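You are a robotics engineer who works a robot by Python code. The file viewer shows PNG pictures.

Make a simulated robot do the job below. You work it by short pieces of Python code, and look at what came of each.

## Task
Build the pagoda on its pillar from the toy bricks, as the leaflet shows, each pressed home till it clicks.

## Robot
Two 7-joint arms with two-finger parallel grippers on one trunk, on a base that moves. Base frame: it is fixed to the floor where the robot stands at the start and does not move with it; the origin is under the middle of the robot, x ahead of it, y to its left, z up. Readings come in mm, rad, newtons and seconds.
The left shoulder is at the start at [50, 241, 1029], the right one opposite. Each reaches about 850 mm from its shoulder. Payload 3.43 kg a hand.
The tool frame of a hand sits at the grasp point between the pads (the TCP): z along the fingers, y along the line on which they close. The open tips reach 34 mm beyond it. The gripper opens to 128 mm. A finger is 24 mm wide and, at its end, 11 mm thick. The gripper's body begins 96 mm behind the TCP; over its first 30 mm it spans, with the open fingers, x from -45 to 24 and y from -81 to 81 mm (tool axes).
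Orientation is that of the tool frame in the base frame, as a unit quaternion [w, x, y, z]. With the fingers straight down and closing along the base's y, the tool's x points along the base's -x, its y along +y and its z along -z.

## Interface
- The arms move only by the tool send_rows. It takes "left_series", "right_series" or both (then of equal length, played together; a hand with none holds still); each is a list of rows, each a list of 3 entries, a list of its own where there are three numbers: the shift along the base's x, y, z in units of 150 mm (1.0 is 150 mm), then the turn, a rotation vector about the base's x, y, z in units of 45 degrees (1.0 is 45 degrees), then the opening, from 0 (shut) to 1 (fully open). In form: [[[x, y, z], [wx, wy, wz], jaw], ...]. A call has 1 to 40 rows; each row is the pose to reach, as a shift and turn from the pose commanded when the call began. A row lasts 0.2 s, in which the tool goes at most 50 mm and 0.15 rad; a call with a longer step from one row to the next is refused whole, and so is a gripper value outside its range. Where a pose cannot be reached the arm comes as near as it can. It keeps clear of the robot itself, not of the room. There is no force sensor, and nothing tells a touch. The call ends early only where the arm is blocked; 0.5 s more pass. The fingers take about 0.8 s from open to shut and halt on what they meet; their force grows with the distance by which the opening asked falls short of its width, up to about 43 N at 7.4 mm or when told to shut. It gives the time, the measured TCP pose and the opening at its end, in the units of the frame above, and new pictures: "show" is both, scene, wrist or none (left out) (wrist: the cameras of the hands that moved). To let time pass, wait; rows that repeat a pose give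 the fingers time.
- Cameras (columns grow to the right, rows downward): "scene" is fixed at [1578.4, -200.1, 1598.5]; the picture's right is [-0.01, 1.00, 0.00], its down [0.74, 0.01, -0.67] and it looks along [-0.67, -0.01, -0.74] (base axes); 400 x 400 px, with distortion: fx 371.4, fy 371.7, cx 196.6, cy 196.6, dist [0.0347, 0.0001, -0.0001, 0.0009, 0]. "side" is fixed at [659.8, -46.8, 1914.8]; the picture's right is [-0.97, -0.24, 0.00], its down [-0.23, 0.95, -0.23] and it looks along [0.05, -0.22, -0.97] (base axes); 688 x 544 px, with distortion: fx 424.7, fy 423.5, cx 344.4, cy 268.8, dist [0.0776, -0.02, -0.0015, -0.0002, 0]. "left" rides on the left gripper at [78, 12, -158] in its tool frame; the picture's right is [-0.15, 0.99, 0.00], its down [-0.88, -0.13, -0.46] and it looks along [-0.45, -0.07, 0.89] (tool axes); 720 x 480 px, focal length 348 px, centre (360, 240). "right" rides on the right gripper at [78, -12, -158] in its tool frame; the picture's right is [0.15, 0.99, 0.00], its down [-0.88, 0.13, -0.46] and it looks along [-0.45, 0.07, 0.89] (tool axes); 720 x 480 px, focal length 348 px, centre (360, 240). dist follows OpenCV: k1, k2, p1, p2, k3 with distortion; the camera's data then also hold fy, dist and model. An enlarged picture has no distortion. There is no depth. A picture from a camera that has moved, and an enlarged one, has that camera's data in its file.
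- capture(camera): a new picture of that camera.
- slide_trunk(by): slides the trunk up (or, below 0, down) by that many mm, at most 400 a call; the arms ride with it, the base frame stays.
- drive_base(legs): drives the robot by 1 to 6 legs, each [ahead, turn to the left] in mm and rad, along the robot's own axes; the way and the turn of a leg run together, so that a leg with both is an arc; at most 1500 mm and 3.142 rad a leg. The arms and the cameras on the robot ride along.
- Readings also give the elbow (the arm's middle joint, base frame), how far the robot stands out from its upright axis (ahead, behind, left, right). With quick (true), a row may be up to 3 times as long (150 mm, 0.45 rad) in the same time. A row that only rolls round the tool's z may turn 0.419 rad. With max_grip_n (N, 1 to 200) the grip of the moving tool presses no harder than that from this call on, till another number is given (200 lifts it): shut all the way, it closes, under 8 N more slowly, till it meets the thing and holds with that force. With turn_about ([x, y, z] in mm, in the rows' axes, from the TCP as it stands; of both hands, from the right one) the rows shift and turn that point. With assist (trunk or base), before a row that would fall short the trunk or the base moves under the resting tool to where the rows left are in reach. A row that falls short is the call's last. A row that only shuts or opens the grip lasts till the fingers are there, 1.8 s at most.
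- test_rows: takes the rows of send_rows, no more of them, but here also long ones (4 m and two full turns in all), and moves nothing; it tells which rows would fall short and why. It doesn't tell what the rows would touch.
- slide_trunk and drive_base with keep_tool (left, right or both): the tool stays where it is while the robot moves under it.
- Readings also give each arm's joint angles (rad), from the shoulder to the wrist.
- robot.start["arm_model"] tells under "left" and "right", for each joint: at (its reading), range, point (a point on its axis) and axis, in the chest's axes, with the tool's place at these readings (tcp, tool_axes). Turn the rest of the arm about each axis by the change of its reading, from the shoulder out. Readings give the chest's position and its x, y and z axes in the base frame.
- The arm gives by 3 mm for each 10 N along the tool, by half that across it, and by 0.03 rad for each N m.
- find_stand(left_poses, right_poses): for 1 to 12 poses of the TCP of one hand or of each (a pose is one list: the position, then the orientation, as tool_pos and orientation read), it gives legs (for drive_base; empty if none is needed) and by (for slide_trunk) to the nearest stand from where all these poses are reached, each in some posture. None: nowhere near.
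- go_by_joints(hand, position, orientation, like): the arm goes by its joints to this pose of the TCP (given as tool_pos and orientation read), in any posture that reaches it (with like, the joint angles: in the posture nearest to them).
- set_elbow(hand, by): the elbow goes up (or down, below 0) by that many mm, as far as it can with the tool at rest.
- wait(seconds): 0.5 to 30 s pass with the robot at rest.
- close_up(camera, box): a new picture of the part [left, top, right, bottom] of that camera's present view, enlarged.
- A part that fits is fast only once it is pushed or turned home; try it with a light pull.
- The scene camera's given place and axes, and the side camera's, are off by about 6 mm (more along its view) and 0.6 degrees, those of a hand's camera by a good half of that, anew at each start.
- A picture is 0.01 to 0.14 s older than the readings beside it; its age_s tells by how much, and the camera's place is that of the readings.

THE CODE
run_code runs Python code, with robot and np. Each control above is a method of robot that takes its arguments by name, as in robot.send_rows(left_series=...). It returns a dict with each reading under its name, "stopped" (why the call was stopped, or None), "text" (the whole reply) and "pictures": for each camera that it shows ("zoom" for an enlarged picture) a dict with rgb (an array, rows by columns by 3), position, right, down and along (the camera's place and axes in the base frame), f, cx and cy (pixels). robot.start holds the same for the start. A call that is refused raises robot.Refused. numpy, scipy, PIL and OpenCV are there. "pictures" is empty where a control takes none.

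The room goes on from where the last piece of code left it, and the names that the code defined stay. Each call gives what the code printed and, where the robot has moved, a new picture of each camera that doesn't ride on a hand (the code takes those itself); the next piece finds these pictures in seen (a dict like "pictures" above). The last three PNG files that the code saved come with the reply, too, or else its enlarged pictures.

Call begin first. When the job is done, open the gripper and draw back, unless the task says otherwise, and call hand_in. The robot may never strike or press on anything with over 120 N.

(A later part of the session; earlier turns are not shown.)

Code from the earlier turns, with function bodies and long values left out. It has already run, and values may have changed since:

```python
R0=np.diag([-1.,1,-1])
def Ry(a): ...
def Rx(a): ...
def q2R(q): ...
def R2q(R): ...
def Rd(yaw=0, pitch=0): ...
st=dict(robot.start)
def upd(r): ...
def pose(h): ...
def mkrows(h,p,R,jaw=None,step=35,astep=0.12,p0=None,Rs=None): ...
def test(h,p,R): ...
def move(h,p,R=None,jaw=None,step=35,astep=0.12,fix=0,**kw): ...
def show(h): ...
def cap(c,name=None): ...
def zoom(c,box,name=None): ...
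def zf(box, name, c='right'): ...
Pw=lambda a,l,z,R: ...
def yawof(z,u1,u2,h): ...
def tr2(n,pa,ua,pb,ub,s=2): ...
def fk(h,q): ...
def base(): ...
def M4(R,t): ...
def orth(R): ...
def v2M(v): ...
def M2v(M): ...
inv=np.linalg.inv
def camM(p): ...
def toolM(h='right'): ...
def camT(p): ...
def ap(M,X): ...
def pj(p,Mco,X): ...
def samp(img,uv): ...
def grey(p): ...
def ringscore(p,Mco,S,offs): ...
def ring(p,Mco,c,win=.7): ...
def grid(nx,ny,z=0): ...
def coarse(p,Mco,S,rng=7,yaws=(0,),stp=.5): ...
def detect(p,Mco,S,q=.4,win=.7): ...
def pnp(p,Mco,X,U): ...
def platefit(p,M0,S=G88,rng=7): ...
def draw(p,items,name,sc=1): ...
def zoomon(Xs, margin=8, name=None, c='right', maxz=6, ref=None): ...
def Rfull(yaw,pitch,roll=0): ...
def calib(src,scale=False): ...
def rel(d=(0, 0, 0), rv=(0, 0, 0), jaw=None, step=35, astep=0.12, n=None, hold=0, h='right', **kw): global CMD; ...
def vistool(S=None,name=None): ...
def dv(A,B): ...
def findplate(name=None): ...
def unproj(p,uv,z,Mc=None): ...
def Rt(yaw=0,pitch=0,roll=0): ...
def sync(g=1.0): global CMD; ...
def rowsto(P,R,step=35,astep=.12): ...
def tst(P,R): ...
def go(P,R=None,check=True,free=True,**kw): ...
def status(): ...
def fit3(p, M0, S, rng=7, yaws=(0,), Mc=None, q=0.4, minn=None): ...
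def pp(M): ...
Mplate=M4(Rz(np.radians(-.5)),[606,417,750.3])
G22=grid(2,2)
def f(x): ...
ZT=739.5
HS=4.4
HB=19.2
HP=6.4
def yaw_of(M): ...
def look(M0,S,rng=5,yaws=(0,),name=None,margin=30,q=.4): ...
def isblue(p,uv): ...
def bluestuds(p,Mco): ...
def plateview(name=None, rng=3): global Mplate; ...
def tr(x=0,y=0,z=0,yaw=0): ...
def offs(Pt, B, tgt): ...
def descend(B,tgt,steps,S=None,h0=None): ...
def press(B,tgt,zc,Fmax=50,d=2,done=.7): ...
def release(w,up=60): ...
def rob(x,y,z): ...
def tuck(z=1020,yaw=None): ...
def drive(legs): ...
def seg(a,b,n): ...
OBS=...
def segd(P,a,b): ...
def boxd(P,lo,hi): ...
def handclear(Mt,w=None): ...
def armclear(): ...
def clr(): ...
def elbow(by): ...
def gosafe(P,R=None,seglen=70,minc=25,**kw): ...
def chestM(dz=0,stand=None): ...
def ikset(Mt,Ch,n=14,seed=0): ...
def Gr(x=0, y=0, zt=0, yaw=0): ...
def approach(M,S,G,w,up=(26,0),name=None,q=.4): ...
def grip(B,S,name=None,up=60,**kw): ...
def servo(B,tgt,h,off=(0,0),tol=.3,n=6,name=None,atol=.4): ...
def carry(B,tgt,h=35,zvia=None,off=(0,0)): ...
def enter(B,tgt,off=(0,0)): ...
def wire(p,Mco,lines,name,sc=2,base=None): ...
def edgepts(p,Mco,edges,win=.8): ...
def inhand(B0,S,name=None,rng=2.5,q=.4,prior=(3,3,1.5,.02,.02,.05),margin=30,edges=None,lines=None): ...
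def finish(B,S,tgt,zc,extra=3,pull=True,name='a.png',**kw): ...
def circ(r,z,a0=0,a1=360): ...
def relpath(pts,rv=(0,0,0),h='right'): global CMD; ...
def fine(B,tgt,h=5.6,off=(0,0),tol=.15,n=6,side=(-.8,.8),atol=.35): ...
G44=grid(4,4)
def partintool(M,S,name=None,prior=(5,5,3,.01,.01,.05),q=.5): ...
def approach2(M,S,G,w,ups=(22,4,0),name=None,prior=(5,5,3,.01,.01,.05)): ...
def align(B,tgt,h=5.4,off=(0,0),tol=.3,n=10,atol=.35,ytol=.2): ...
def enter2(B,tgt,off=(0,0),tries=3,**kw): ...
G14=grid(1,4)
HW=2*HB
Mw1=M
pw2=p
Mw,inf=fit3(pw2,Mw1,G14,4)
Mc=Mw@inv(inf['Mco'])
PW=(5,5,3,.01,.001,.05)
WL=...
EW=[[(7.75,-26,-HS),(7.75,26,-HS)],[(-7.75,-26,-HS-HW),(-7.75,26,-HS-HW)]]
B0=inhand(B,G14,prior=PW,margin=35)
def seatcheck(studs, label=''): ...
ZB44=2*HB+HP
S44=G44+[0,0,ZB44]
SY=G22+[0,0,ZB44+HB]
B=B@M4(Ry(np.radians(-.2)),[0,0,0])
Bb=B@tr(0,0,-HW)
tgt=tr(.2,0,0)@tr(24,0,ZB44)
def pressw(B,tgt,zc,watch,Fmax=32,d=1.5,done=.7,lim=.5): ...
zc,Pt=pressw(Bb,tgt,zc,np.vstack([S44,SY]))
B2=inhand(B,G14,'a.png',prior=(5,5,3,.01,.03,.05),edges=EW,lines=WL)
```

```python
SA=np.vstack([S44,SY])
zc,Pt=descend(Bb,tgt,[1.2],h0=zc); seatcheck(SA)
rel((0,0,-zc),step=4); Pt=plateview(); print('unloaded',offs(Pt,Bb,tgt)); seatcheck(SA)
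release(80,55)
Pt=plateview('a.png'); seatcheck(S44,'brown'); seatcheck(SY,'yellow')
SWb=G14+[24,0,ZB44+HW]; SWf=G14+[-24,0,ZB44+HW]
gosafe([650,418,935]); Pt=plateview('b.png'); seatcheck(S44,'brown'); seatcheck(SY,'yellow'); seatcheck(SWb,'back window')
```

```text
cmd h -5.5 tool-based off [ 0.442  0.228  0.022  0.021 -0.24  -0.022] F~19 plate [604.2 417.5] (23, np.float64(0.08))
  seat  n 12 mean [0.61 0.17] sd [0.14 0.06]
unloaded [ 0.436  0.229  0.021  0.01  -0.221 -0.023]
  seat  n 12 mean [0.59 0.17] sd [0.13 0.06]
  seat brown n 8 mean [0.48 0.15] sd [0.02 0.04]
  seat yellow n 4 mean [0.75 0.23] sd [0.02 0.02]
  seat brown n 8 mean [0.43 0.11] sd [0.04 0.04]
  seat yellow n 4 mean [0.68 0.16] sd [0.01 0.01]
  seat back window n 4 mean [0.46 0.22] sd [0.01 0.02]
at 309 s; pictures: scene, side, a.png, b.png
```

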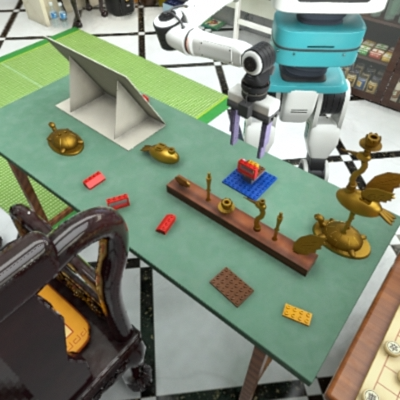

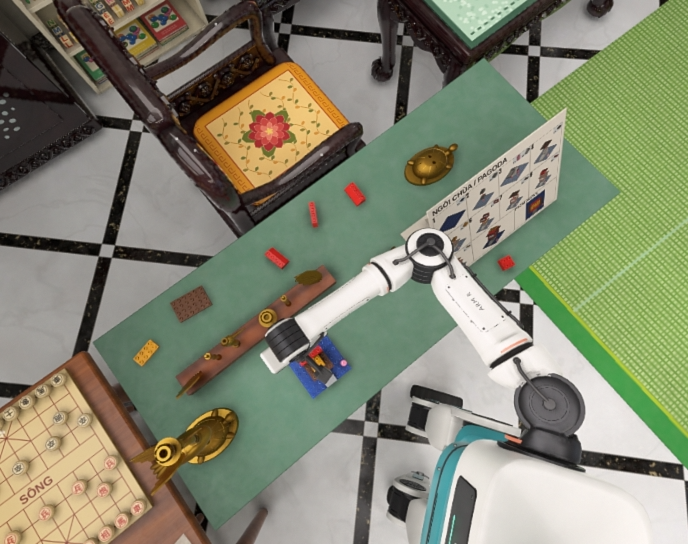

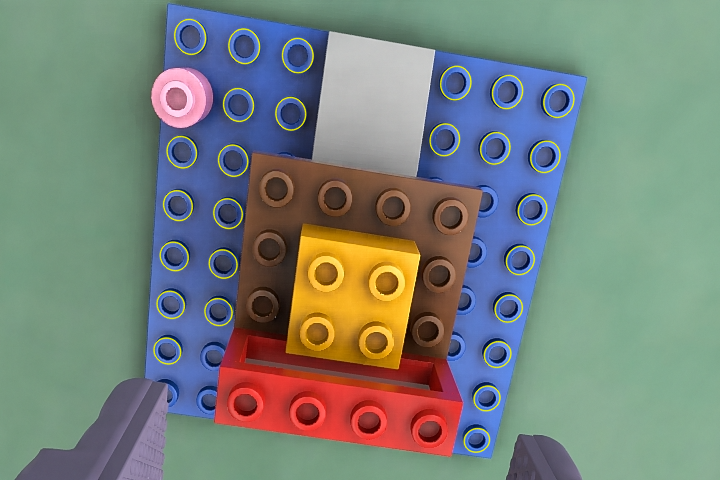

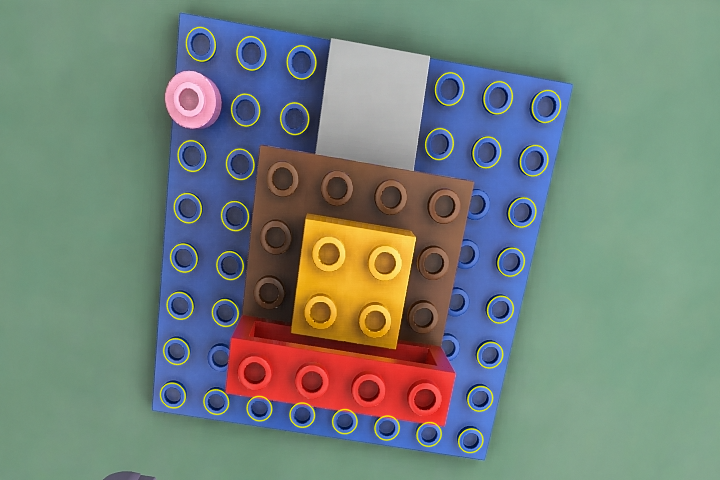

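```python
def tippress(x,y,ztop,F,yaw=0,watch=None):
    # press with the shut fingertips on stud tops at (x,y,ztop) of the plate frame
    Bt=M4(R0,[0,0,34])   # frame at the fingertips, z up
    tg=tr(x,y,ztop,yaw)
    Pt=align(Bt,tg,h=6,tol=.8,n=3,atol=.6,ytol=.6); zc=offs(Pt,Bt,tg)[2]
    rel((0,0,-zc),step=3); zc=0
    while True:
        r=rel((0,0,-3),step=3); zc-=3
        Pt=plateview(); o=offs(Pt,Bt,tg); Fe=(o[2]-zc)/.3; print('tip',o.round(2),'F~%.0f'%Fe)
        if watch is not None: seatcheck(watch)
        if Fe>F-5 or r.get('stopped') or o[2]<-4: break
    rel((0,0,-zc+8),step=4)
rel(jaw=0,hold=1)
Bt=M4(R0,[0,0,34]); tg=tr(-1,0,ZB44+HB)
carry(Bt,tg,35,935)
Pt=servo(Bt,tg,35,n=1,tol=.8)
tippress(-1,0,ZB44+HB,36,watch=S44)
rel((0,0,45),step=20); rel(jaw=80/128,hold=3)
gosafe([640,418,935]); Pt=plateview('a.png'); seatcheck(S44,'brown'); seatcheck(SY,'yellow'); seatcheck(SWb,'back window')
```

```text
arm {'leaflet': 107, 'crane': 201, 'rack': 228, 'chair': 422} hand {'leaflet': 324, 'crane': 157, 'rack': 140, 'chair': 407} elbow [ 606.  117. 1116.]
  off [ 0.367 -0.087 -0.777  0.026  0.036 -0.005] (28, np.float64(0.07))
  al [ 0.34 -0.05 28.22  0.01  0.02 -0.01] 28
  al [-0.55 -0.35  3.47 -0.07  0.01  0.02] 28
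  al [-0.62 -0.33  0.38  0.05 -0.02 -0.01] 28
tip [-0.77  0.06  0.07  0.08 -0.04  0.01] F~10
  seat  n 8 mean [0.54 0.12] sd [0.04 0.04]
tip [-0.94  0.15 -0.07  0.09 -0.05  0.01] F~20
  seat  n 8 mean [0.41 0.17] sd [0.06 0.02]
tip [-0.95  0.2  -0.15  0.05 -0.06  0.01] F~30
  seat  n 8 mean [0.4 0.2] sd [0.06 0.02]
tip [-0.94  0.22 -0.2   0.02 -0.07  0.  ] F~39
  seat  n 8 mean [0.4  0.21] sd [0.06 0.01]
  seat brown n 8 mean [0.29 0.12] sd [0.04 0.05]
  seat yellow n 4 mean [0.51 0.19] sd [0.02 0.02]
  seat back window n 4 mean [0.24 0.22] sd [0.01 0.01]
at 322 s; pictures: scene, side, a.png
```

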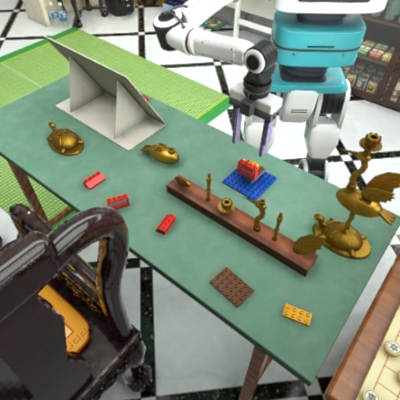

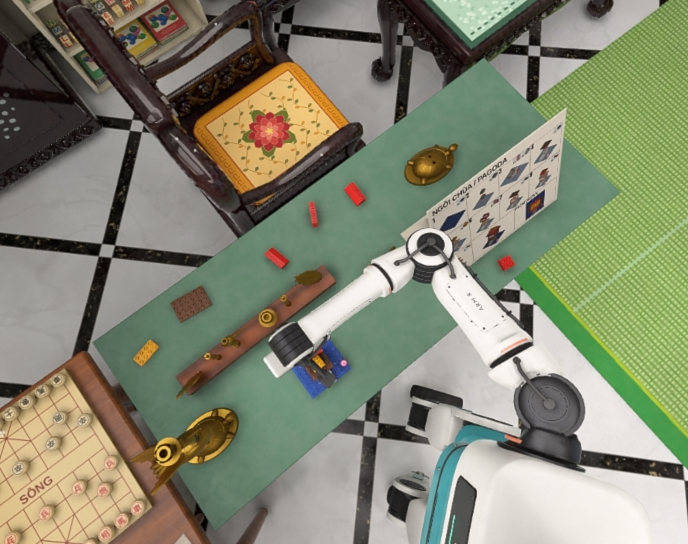

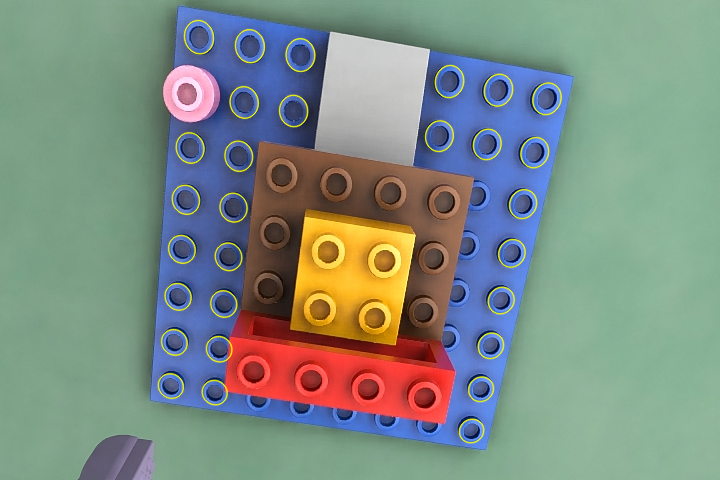

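```python
gosafe([640,418,990]); gosafe([610,330,990],Rt(0)); clr()
drive([(112,0)]); clr()
gosafe([700,280,980],Rt(-40)); clr()
gosafe([860,220,970],Rt(-100)); clr()
gosafe([942,170,890],Rt(-119)); clr(); status()
M,inf=look(tr(942.5,169.5,ZT+HW+HS,-119),G14,rng=7,yaws=(-3,0,3),name='a.png'); print(pp(M),inf['n'],inf['rms']); Mw2=M
Gw=Gr(zt=-(HW+HS)+10)
print(tst((M@Gw)[:3,3],(M@Gw)[:3,:3]),handclear(M@Gw,78))
```

```text
arm {'leaflet': 124, 'crane': 322, 'rack': 321, 'chair': 463} hand {'leaflet': 251, 'crane': 251, 'rack': 165, 'chair': 419} elbow [ 594.   33. 1171.]
base [222.4 393.1  35.5]
arm {'leaflet': 112, 'crane': 265, 'rack': 278, 'chair': 381} hand {'leaflet': 311, 'crane': 191, 'rack': 88, 'chair': 333} elbow [ 686.  100. 1171.]
arm {'leaflet': 153, 'crane': 369, 'rack': 292, 'chair': 385} hand {'leaflet': 188, 'crane': 310, 'rack': 89, 'chair': 293} elbow [ 609.   -7. 1213.]
arm {'leaflet': 126, 'crane': 461, 'rack': 308, 'chair': 274} hand {'leaflet': 198, 'crane': 392, 'rack': 107, 'chair': 169} elbow [ 639.   20. 1193.]
arm {'leaflet': 97, 'crane': 461, 'rack': 284, 'chair': 195} hand {'leaflet': 215, 'crane': 491, 'rack': 126, 'chair': 102} elbow [ 666.   63. 1166.]
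cmd [941.925 169.884 889.76 ] read-cmd [-0.426 -0.655 -1.36  -0.211  0.052 -0.143] w 79.8 j [1.037, 1.208, -1.108, 1.061, -1.712, 1.449, -0.625] elbow [ 666.   63. 1166.] chest z 1222.7
[943.59 169.23 782.30] yaw -119.17 pitch 0.00 roll 0.00 4 0.2
every row is in reach {'leaflet': 223, 'crane': 497, 'rack': 102, 'chair': 34}
at 334 s; pictures: scene, side, a.png
```

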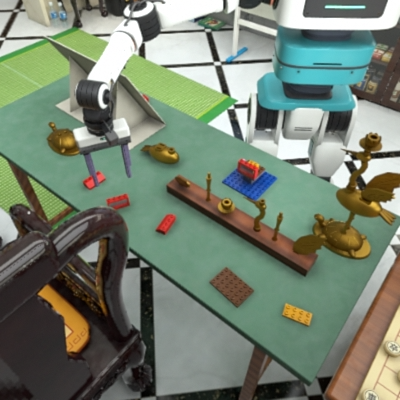

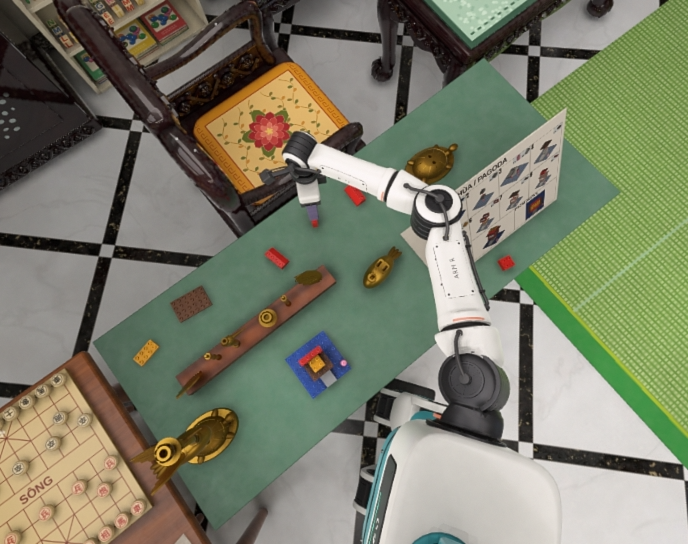

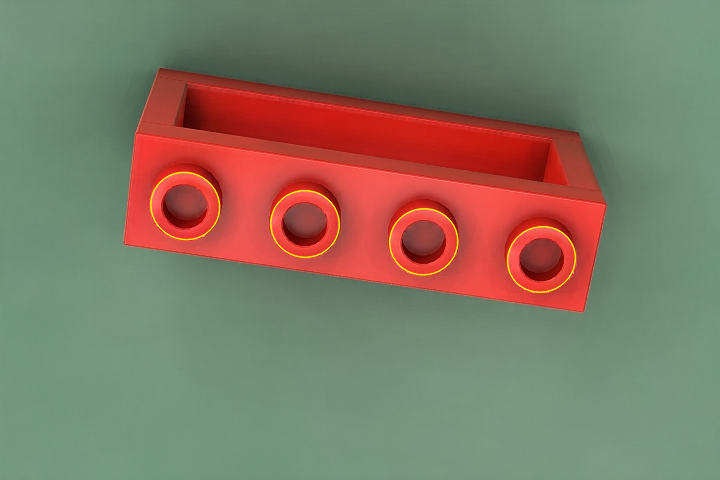

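```python
M,B=approach2(Mw2,G14,Gw,78,ups=(45,0),prior=PW); clr()
B0=inhand(B,G14,prior=PW,margin=35); Be=inhand(B0,G14,prior=(5,5,3,.01,.03,.05),edges=EW)
rel(jaw=0,hold=1); B=inhand(B0,G14,prior=PW,margin=35)
rel((0,0,70),step=20); B=inhand(B,G14,prior=PW,margin=35); Be2=inhand(B,G14,'b.png',prior=(5,5,3,.01,.03,.05),edges=EW,lines=WL)
gosafe([930,175,940]); gosafe([860,220,975],Rt(-100)); gosafe([700,280,985],Rt(-40)); gosafe([680,380,990],Rt(0)); clr()
```

```text
to grasp (part axes) [ -0.921  -1.66  -45.01    0.013  -0.148   0.109] n 4 81
to grasp (part axes) [ 0.928  0.595 -0.492 -0.246 -0.14   0.018] n 4 72
arm {'leaflet': 72, 'crane': 458, 'rack': 209, 'chair': 142} hand {'leaflet': 223, 'crane': 495, 'rack': 101, 'chair': 35} elbow [ 668.   92. 1124.]
inhand [0.95 0.60 -1.76] yaw 0.03 pitch -0.14 roll -0.22 n 4 rms 0.03 edge 0 0.00 w 78.0
inhand [0.95 0.59 -1.74] yaw 0.03 pitch -0.38 roll -0.17 n 4 rms 0.04 edge 68 0.06 w 78.0
inhand [0.68 -0.29 -1.60] yaw 0.06 pitch -0.14 roll -0.03 n 4 rms 0.05 edge 0 0.00 w 62.4
inhand [0.64 -0.29 -1.52] yaw 0.05 pitch -0.14 roll -0.08 n 4 rms 0.02 edge 0 0.00 w 62.4
inhand [0.60 -0.30 -1.45] yaw 0.10 pitch -0.40 roll 0.02 n 4 rms 0.05 edge 68 0.09 w 62.4
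arm {'leaflet': 108, 'crane': 277, 'rack': 286, 'chair': 398} hand {'leaflet': 295, 'crane': 203, 'rack': 103, 'chair': 353} elbow [ 677.   85. 1174.]
at 349 s; pictures: scene, side, b.png
```

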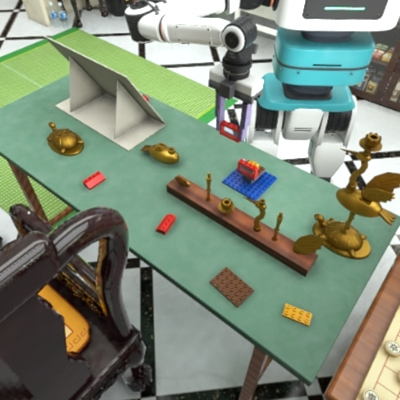

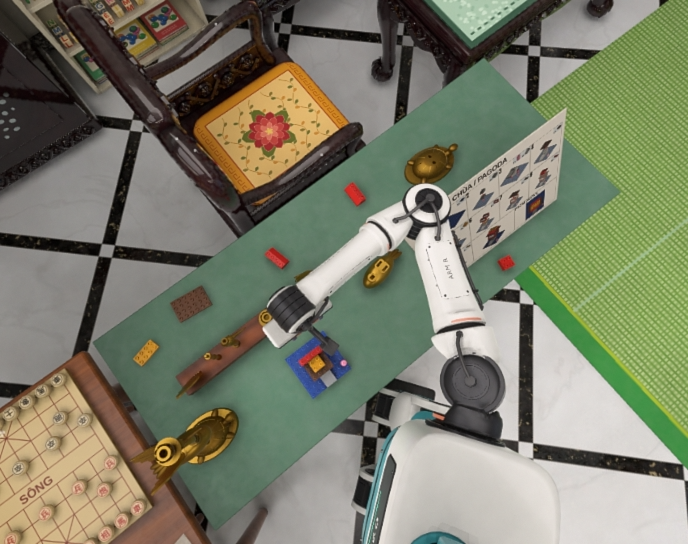

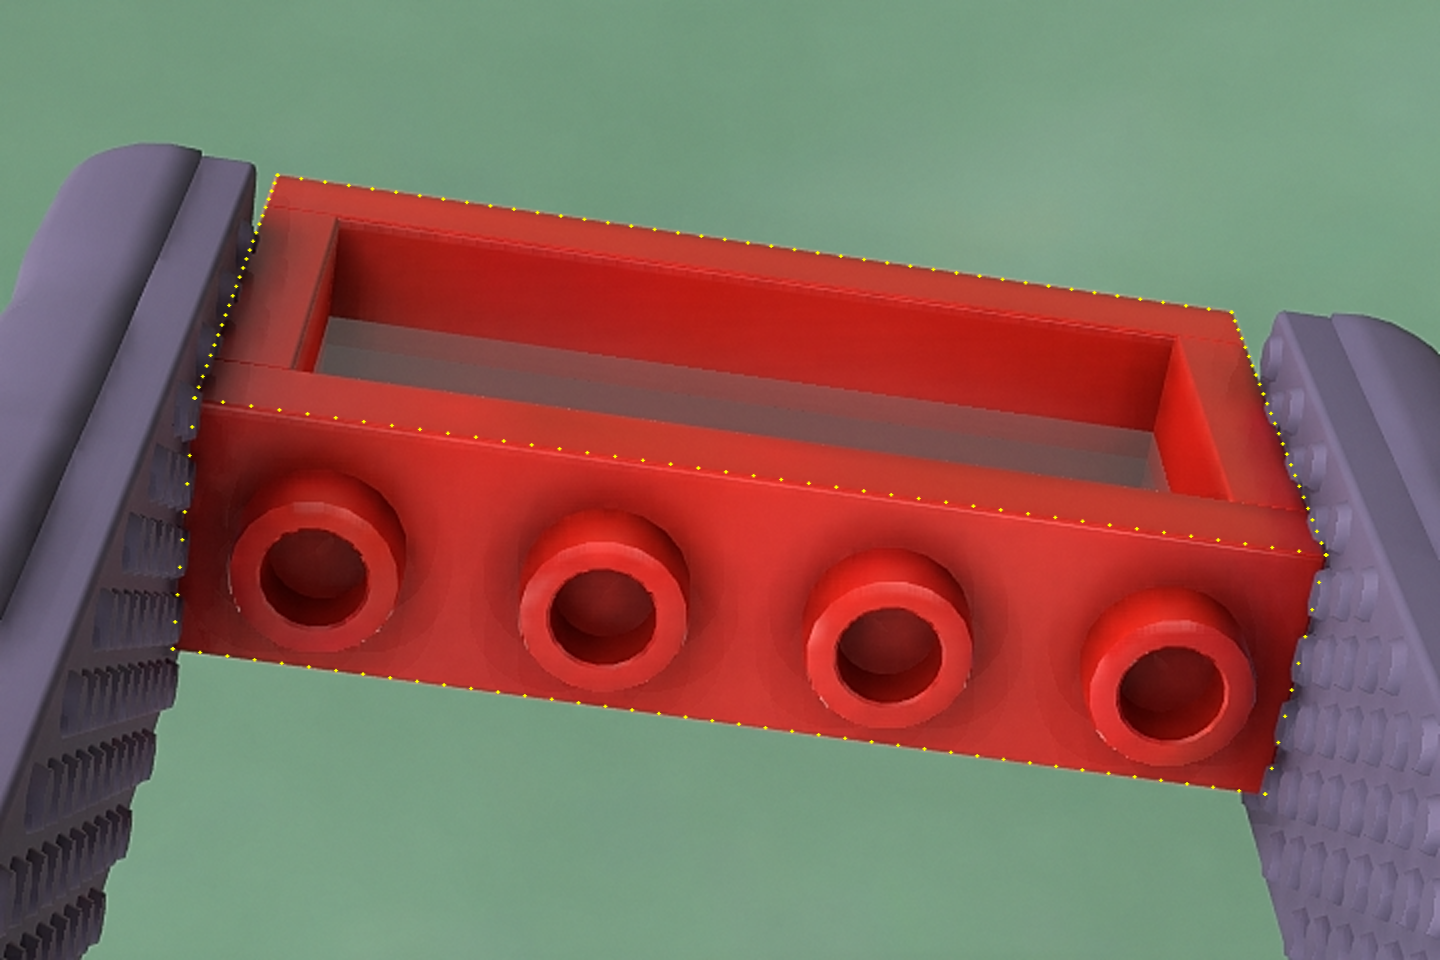

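```python
drive([(-110,0)])
Bb=B@tr(0,0,-HW)
tgt=tr(.3,.12,0)@tr(-24,0,ZB44)
gosafe([606,417,960],Rt(0)); Pt=plateview(rng=6); Pt=plateview(); print(pp(Mplate))
carry(Bb,tgt,50,960,off=(-2,0))
Pt=servo(Bb,tgt,50,off=(-2,0),n=1,tol=.8,name='b.png'); seatcheck(S44,'brown'); seatcheck(SY,'yellow')
Pt=servo(Bb,tgt,27,off=(-1.5,0),n=2,tol=.6)
Pt=servo(Bb,tgt,9,off=(-1,0),n=1,tol=.6,name='a.png'); seatcheck(S44,'brown'); seatcheck(SY,'yellow'); seatcheck(SWb,'back window')
```

```text
base [139.3 330.5  35.2]
[604.69 417.45 750.30] yaw -1.31 pitch 0.00 roll 0.00
arm {'leaflet': 105, 'crane': 204, 'rack': 241, 'chair': 435} hand {'leaflet': 327, 'crane': 157, 'rack': 163, 'chair': 431} elbow [ 607.  120. 1113.]
  off [ 1.418 -0.513 -0.175 -0.107 -0.125  0.128] (19, np.float64(0.09))
  off [ 0.616  0.63  -0.101 -0.17  -0.182  0.115] (19, np.float64(0.08))
  seat brown n 4 mean [0.42 0.15] sd [0.05 0.01]
  seat yellow none
  off [ 0.101  0.636 22.912 -0.181 -0.193  0.105] (19, np.float64(0.06))
  off [-0.535 -0.244 -0.433 -0.235 -0.12  -0.37 ] (18, np.float64(0.09))
  off [-0.096  0.157  0.21  -0.196 -0.044  0.156] (18, np.float64(0.09))
  off [-0.596  0.177 18.209 -0.211 -0.042  0.158] (18, np.float64(0.1))
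  off [-0.501 -0.079 -0.099 -0.097 -0.099  0.167] (18, np.float64(0.09))
  seat brown n 2 mean [0.37 0.08] sd [0.03 0.06]
  seat yellow n 2 mean [0.59 0.05] sd [0.01 0.02]
  seat back window none
at 358 s; pictures: scene, side, b.png, a.png
```

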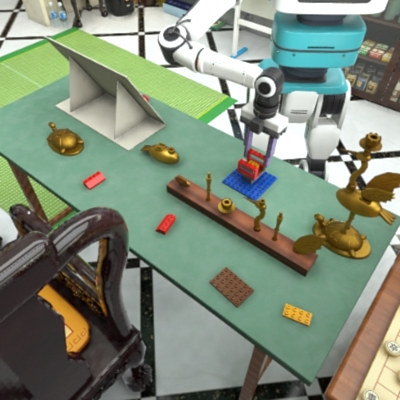

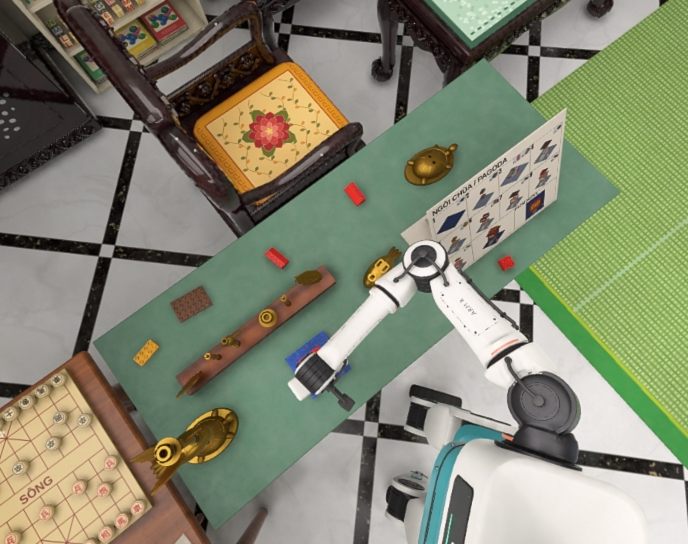

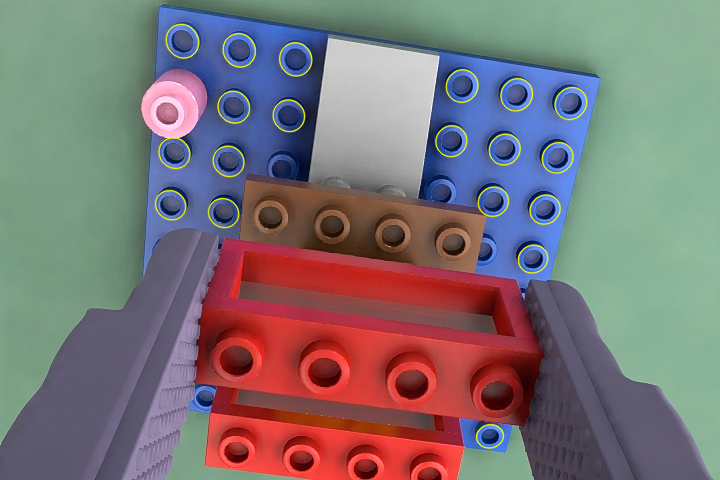

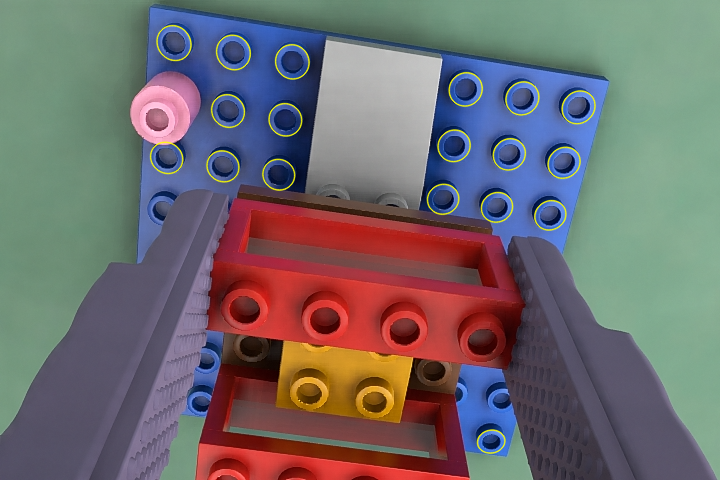

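```python
SWATCH=np.vstack([SY[SY[:,0]>0],S44[(S44[:,0]==8)&(np.abs(S44[:,1])>20)]])
zc,Pt=enter2(Bb,tgt,off=(0,0))
zc,Pt=pressw(Bb,tgt,zc,SWATCH,lim=.8)
B2=inhand(B,G14,'a.png',prior=(5,5,3,.01,.03,.05),edges=EW,lines=WL); print(offs(Pt,B2@tr(0,0,-HW),tgt))
```

```text
al [-1.56  0.08  3.57 -0.28 -0.16  0.14] 18
  al [ 0.06 -0.24  0.34 -0.19 -0.14  0.17] 18
cmd h 4.2 tool-based off [ 0.069 -0.146  4.343 -0.206 -0.149  0.148] F~0 plate [604.4 417.2] (18, np.float64(0.1))
cmd h 2.7 tool-based off [ 0.174 -0.073  3.68  -0.19  -0.138  0.083] F~3 plate [604.5 417.2] (18, np.float64(0.09))
cmd h 1.2 tool-based off [ 0.192 -0.09   3.428 -0.155 -0.114  0.088] F~7 plate [604.6 417.2] (18, np.float64(0.11))
  seat ref n 4 mean [0.5  0.14] sd [0.11 0.06]
cmd h -0.3 off [ 0.168 -0.045  3.119 -0.193 -0.166  0.075] F~11 (18, np.float64(0.11))
  seat  n 4 mean [0.44 0.18] sd [0.1  0.07]
cmd h -1.8 off [ 0.151  0.004  2.819 -0.238 -0.197  0.077] F~15 (18, np.float64(0.1))
  seat  n 4 mean [0.45 0.22] sd [0.1  0.06]
cmd h -3.3 off [ 0.157 -0.03   1.02  -0.249 -0.181  0.074] F~14 (18, np.float64(0.12))
  seat  n 4 mean [0.46 0.19] sd [0.11 0.05]
cmd h -4.8 off [ 0.084  0.026 -0.01  -0.279 -0.226  0.062] F~16 (18, np.float64(0.1))
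  seat  n 4 mean [0.31 0.26] sd [0.05 0.05]
inhand [0.57 -0.28 -1.45] yaw 0.03 pitch -0.27 roll -0.18 n 4 rms 0.16 edge 68 0.58 w 62.4
[ 0.106 -0.03   0.067 -0.374 -0.362  0.039]
at 362 s; pictures: scene, side, a.png
```

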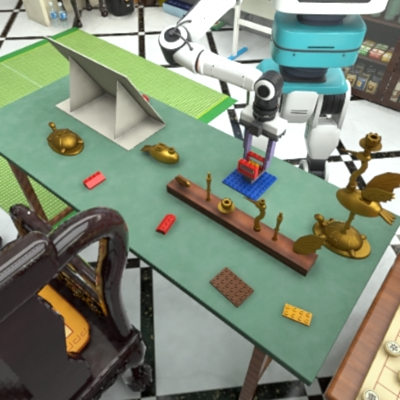

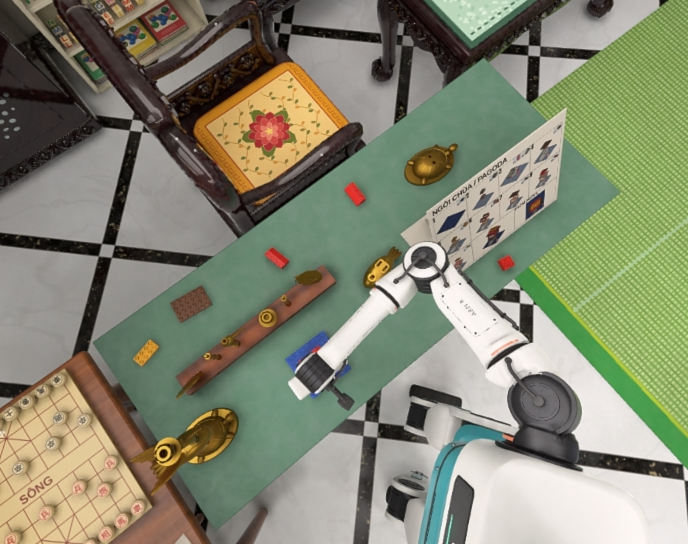

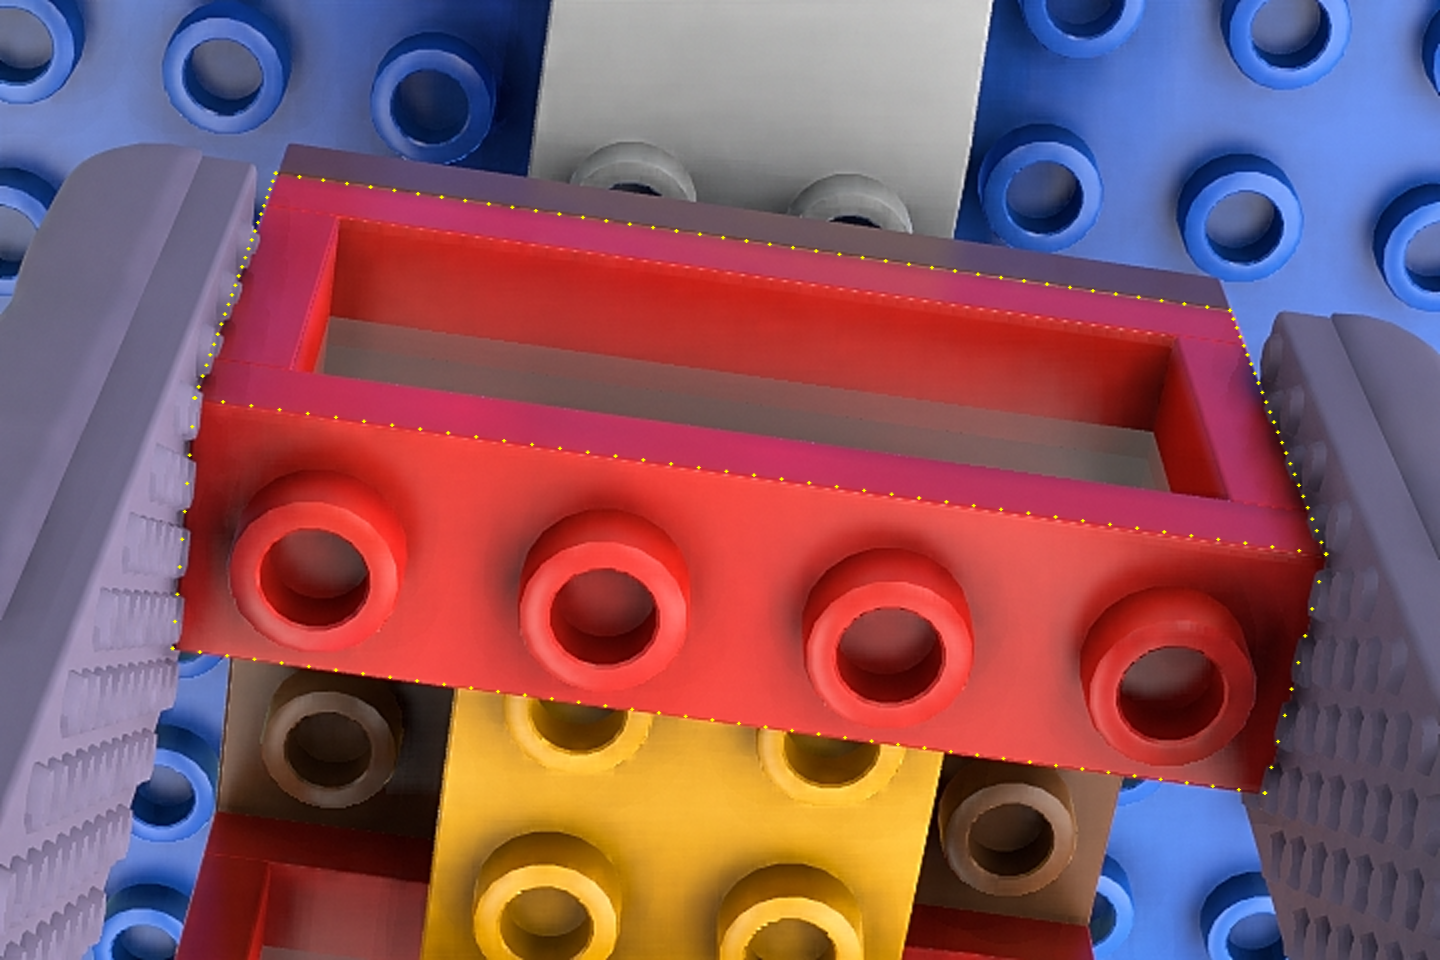

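```python
zc,Pt=descend(Bb,tgt,[1.2],h0=zc); seatcheck(SWATCH)
rel((0,0,-zc),step=4); Pt=plateview(); print('unloaded',offs(Pt,Bb,tgt))
release(80,55)
gosafe([625,418,935]); Pt=plateview('a.png'); seatcheck(S44,'brown'); seatcheck(SY,'yellow'); seatcheck(SWb,'back window'); seatcheck(SWf,'front window')
def elbows(stand,Mt,n=9):
    Ch=tr(stand[0],stand[1],stand[3],stand[2]); sh=ap(Ch,[50,-241,0])[0]; wr=ap(Mt,[0,0,-236])[0]
    d=np.linalg.norm(wr-sh)
    if d>608: return d,None
    u=(wr-sh)/d; x=(d*d+310.7**2-300.6**2)/(2*d); r_=np.sqrt(310.7**2-x*x)
    rt=np.cross(u,[0,0,1]); rt/=np.linalg.norm(rt); up=np.cross(rt,u); out=[]
    for ang in(-20,10,40):
        el=sh+u*x+r_*(rt*np.cos(np.radians(ang))+up*np.sin(np.radians(ang)))
        out.append({k:round(float(min(segd(P,sh,el)-60,segd(P,el,wr)-55,np.linalg.norm(P-el,axis=1).min()-70))) for k,P in OBS.items() if k in('crane','rack')})
    return round(d),out
for stand in [(225,560,45,1218),(225,560,45,1140),(225,590,45,1160),(225,530,45,1140),(225,600,50,1180)]:
    print(stand,'b46',elbows(stand,M4(Rt(-6),[946,589,774])))
    print('   y24',elbows(stand,M4(Rt(14.6),[909,753,774])))
    print('   y24 pitched',elbows(stand,M4(Rt(14.6,15),[900,751,776])))
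print(handclear(M4(Rt(14.6),[909,753,774]),78),handclear(M4(Rt(14.6,15),[900,751,776]),78),handclear(M4(Rt(-6),[946,589,774]),110))
```

```text
cmd h -6.0 tool-based off [ 0.088 -0.003 -0.021 -0.234 -0.222  0.071] F~20 plate [604.4 417.4] (18, np.float64(0.11))
  seat  n 4 mean [0.34 0.24] sd [0.05 0.04]
unloaded [ 0.122 -0.06   0.03  -0.191 -0.177  0.081]
  seat brown n 2 mean [0.3  0.24] sd [0.02 0.03]
  seat yellow n 4 mean [0.41 0.28] sd [0.02 0.02]
  seat back window n 4 mean [0.   0.35] sd [0.01 0.02]
  seat front window n 4 mean [0.27 0.3 ] sd [0.04 0.02]
(225, 560, 45, 1218) b46 (579, [{'crane': 183, 'rack': 106}, {'crane': 196, 'rack': 125}, {'crane': 195, 'rack': 137}])
   y24 (np.float64(616.1099173368085), None)
   y24 pitched (557, [{'crane': 86, 'rack': 88}, {'crane': 90, 'rack': 109}, {'crane': 83, 'rack': 124}])
(225, 560, 45, 1140) b46 (556, [{'crane': 195, 'rack': 79}, {'crane': 205, 'rack': 119}, {'crane': 201, 'rack': 134}])
   y24 (594, [{'crane': 73, 'rack': 90}, {'crane': 85, 'rack': 112}, {'crane': 80, 'rack': 129}])
   y24 pitched (532, [{'crane': 99, 'rack': 61}, {'crane': 100, 'rack': 98}, {'crane': 91, 'rack': 119}])
(225, 590, 45, 1160) b46 (553, [{'crane': 181, 'rack': 91}, {'crane': 193, 'rack': 120}, {'crane': 190, 'rack': 136}])
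   y24 (583, [{'crane': 80, 'rack': 92}, {'crane': 98, 'rack': 119}, {'crane': 88, 'rack': 140}])
   y24 pitched (521, [{'crane': 97, 'rack': 66}, {'crane': 99, 'rack': 102}, {'crane': 91, 'rack': 122}])
(225, 530, 45, 1140) b46 (566, [{'crane': 202, 'rack': 81}, {'crane': 210, 'rack': 119}, {'crane': 205, 'rack': 132}])
   y24 (np.float64(611.400747426078), None)
   y24 pitched (550, [{'crane': 96, 'rack': 65}, {'crane': 97, 'rack': 97}, {'crane': 88, 'rack': 116}])
(225, 600, 50, 1180) b46 (543, [{'crane': 172, 'rack': 95}, {'crane': 187, 'rack': 124}, {'crane': 181, 'rack': 141}])
   y24 (566, [{'crane': 93, 'rack': 92}, {'crane': 112, 'rack': 127}, {'crane': 102, 'rack': 151}])
   y24 pitched (504, [{'crane': 98, 'rack': 69}, {'crane': 103, 'rack': 106}, {'crane': 96, 'rack': 125}])
{'leaflet': 684, 'crane': 142, 'rack': 82, 'chair': 297} {'leaflet': 663, 'crane': 90, 'rack': 36, 'chair': 301} {'leaflet': 544, 'crane': 202, 'rack': 66, 'chair': 127}
at 366 s; pictures: scene, side, a.png
```

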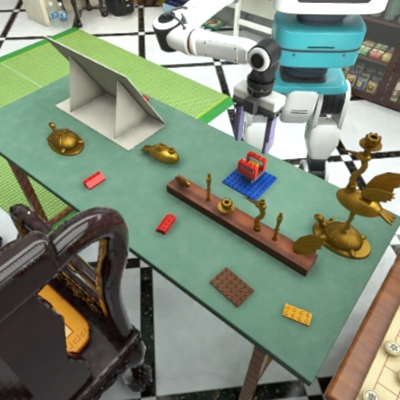

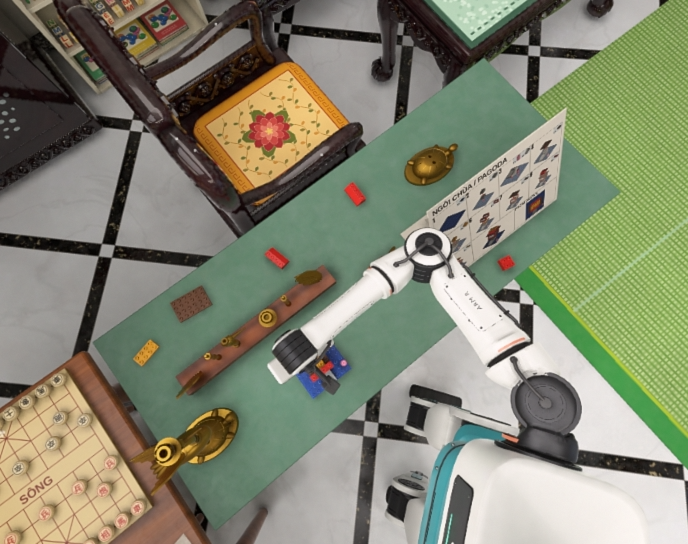

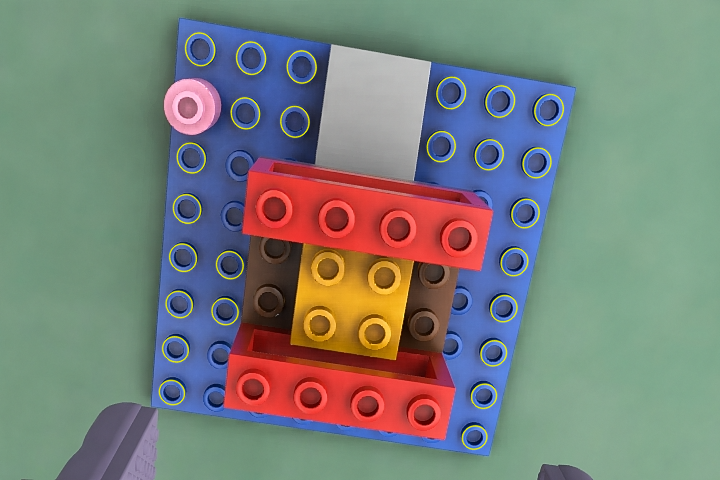

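```python
gosafe([625,418,1010])
drive([(-200,0)])
gosafe(rob(210,-430,1010),Rt(base()[2]-50)); clr(); status()
def route(ta,tl,th):
    a,l,h=base(); u=np.array([np.cos(np.radians(h)),np.sin(np.radians(h))]); v=np.array([np.cos(np.radians(th)),np.sin(np.radians(th))])
    t,s=np.linalg.solve(np.c_[u,v],[ta-a,tl-l]); return t,th-h,s
t,dh,s=route(222,595,50); print(t,dh,s)
drive([(t,0),(0,dh)])
a,l,h=base(); drive([(s-260,0)]); clr()
a,l,h=base(); print(np.degrees(np.arctan2(595-l,222-a)),np.hypot(595-l,222-a),st['stands out'])
```

```text
base [-24.8 212.9  35.7]
arm {'leaflet': 330, 'crane': 688, 'rack': 569, 'chair': 737} hand {'leaflet': 227, 'crane': 631, 'rack': 431, 'chair': 645} elbow [ 214. -256. 1261.]
cmd [ 396.574  -13.888 1009.895] read-cmd [-0.641 -0.335 -0.595  0.211 -0.055 -0.059] w 79.8 j [1.278, 2.087, -1.244, 2.436, -1.422, 1.504, -1.902] elbow [ 214. -256. 1261.] chest z 1216.1
-227.8568245560821 14.476616701888958 667.4449019316122
base [-211.6   83.1   49.9]
base [ 52.4 395.   50.4]
arm {'leaflet': 310, 'crane': 390, 'rack': 393, 'chair': 556} hand {'leaflet': 249, 'crane': 313, 'rack': 264, 'chair': 516} elbow [ 403.    1. 1260.]
49.69445241859528 262.23755411961713 [330.0, 280.0, 600.0, 584.0]
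at 379 s; pictures: scene, side
```

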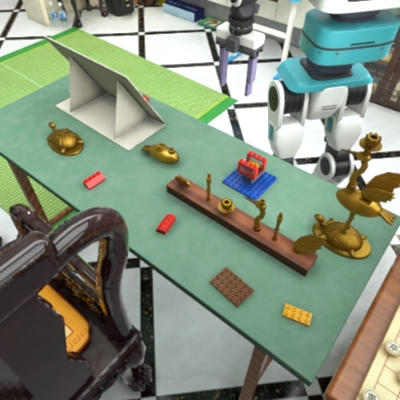

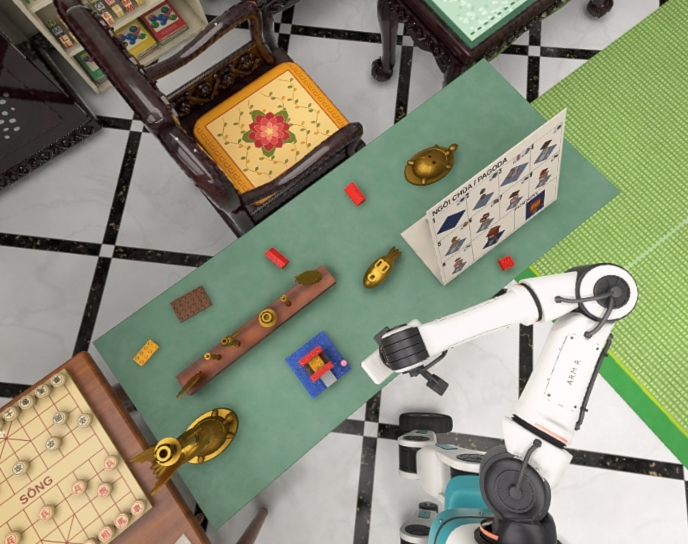

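```python
drive([(170,0)]); clr()
drive([(85,0)]); clr(); status()
G46=grid(4,6)
gosafe([800,520,1000],Rt(-6)); clr()
gosafe([946,589,980],Rt(-6)); clr()
gosafe([946,589,860],Rt(-6)); clr(); status()
rel(jaw=110/128,hold=3)
M,inf=look(tr(946,589,ZT+HP+HS,-6.4),G46,rng=7,yaws=(-2,0,2),name='a.png',margin=40); print(pp(M),inf['n'],inf['rms']); Mb46=M
```

```text
base [158.9 524.3  50. ]
arm {'leaflet': 265, 'crane': 253, 'rack': 326, 'chair': 458} hand {'leaflet': 332, 'crane': 179, 'rack': 158, 'chair': 409} elbow [ 514.  131. 1258.]
base [219.5 589.8  50.1]
arm {'leaflet': 271, 'crane': 199, 'rack': 308, 'chair': 420} hand {'leaflet': 396, 'crane': 123, 'rack': 111, 'chair': 358} elbow [ 569.  201. 1261.]
cmd [ 682.292  478.894 1009.6  ] read-cmd [ 0.  0.  0.  0. -0.  0.] w 79.8 j [1.274, 2.08, -1.241, 2.435, -1.424, 1.51, -1.897] elbow [ 569.  201. 1261.] chest z 1215.9
arm {'leaflet': 264, 'crane': 210, 'rack': 283, 'chair': 339} hand {'leaflet': 441, 'crane': 153, 'rack': 68, 'chair': 257} elbow [ 650.  257. 1236.]
arm {'leaflet': 341, 'crane': 219, 'rack': 232, 'chair': 273} hand {'leaflet': 544, 'crane': 202, 'rack': 162, 'chair': 167} elbow [ 729.  378. 1192.]
arm {'leaflet': 336, 'crane': 210, 'rack': 185, 'chair': 202} hand {'leaflet': 540, 'crane': 200, 'rack': 119, 'chair': 127} elbow [ 727.  391. 1155.]
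cmd [945.83  588.777 860.09 ] read-cmd [-0.965 -1.263  0.51   0.187  0.054 -0.053] w 79.8 j [1.058, 1.18, -1.218, 1.129, -1.688, 1.377, -2.234] elbow [ 727.  391. 1155.] chest z 1217.3
[953.10 588.43 750.30] yaw -7.22 pitch 0.00 roll 0.00 24 0.24
at 389 s; pictures: scene, side, a.png
```

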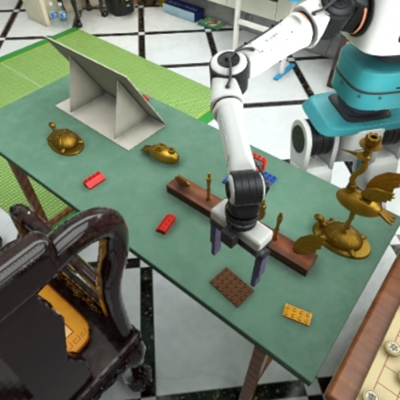

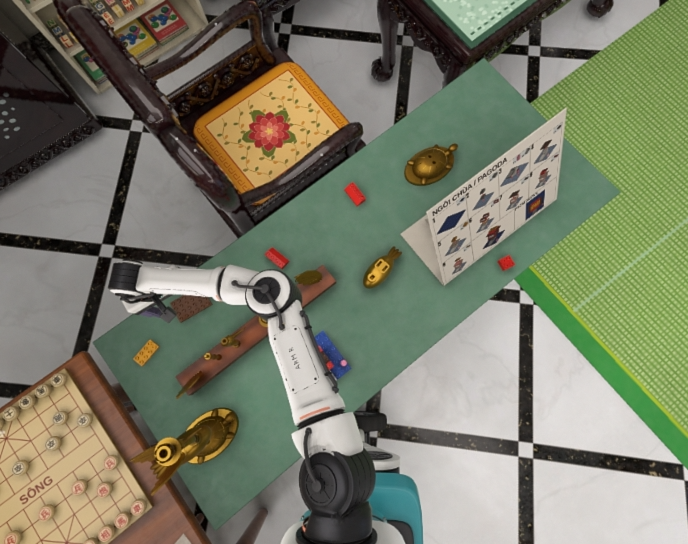

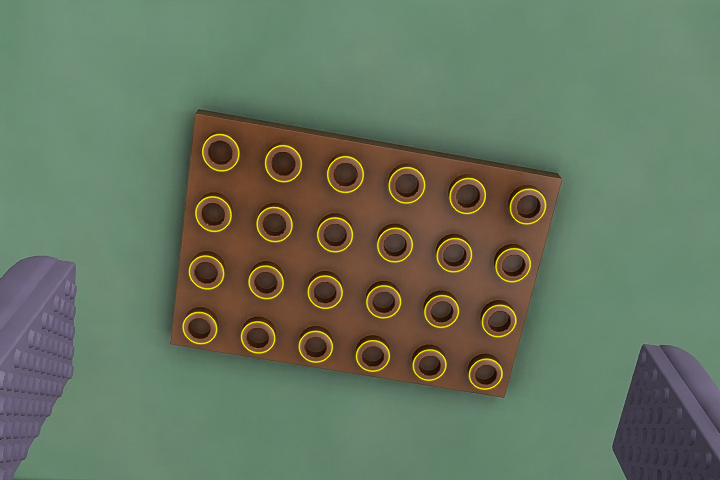

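```python
M,B=approach2(Mb46,G46,Gr(zt=-(HP+HS)+.9),110); clr()
rel(jaw=0,hold=1); B=inhand(B,G46,margin=20)
rel((0,0,70),step=20); B=inhand(B,G46,'a.png',margin=20)
gosafe([946,585,985]); gosafe([800,520,1005]); gosafe([690,480,1010],Rt(0)); clr()
drive([(-215,0)]); clr()
B=inhand(B,G46,margin=20)
```

```text
to grasp (part axes) [ -0.474   0.567 -21.941   0.288   0.225  -0.157] n 24 140
to grasp (part axes) [ 0.328  0.067 -3.885 -0.2    0.119  0.097] n 24 128
to grasp (part axes) [ 0.164  0.683  0.444 -0.101  0.107  0.166] n 24 125
arm {'leaflet': 355, 'crane': 186, 'rack': 125, 'chair': 166} hand {'leaflet': 546, 'crane': 208, 'rack': 72, 'chair': 123} elbow [ 725.  423. 1117.]
inhand [0.31 -0.27 -23.60] yaw 0.13 pitch 0.13 roll -0.16 n 24 rms 0.07 edge 0 0.00 w 94.6
inhand [0.30 -0.26 -23.59] yaw 0.14 pitch 0.12 roll -0.16 n 24 rms 0.07 edge 0 0.00 w 94.6
arm {'leaflet': 271, 'crane': 204, 'rack': 309, 'chair': 416} hand {'leaflet': 397, 'crane': 120, 'rack': 105, 'chair': 352} elbow [ 572.  202. 1264.]
base [ 80.3 428.6  50.4]
arm {'leaflet': 296, 'crane': 350, 'rack': 366, 'chair': 522} hand {'leaflet': 260, 'crane': 272, 'rack': 225, 'chair': 479} elbow [ 436.   40. 1263.]
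inhand [0.33 -0.25 -23.64] yaw 0.13 pitch 0.09 roll -0.09 n 24 rms 0.11 edge 0 0.00 w 94.6
at 404 s; pictures: scene, side, a.png
```

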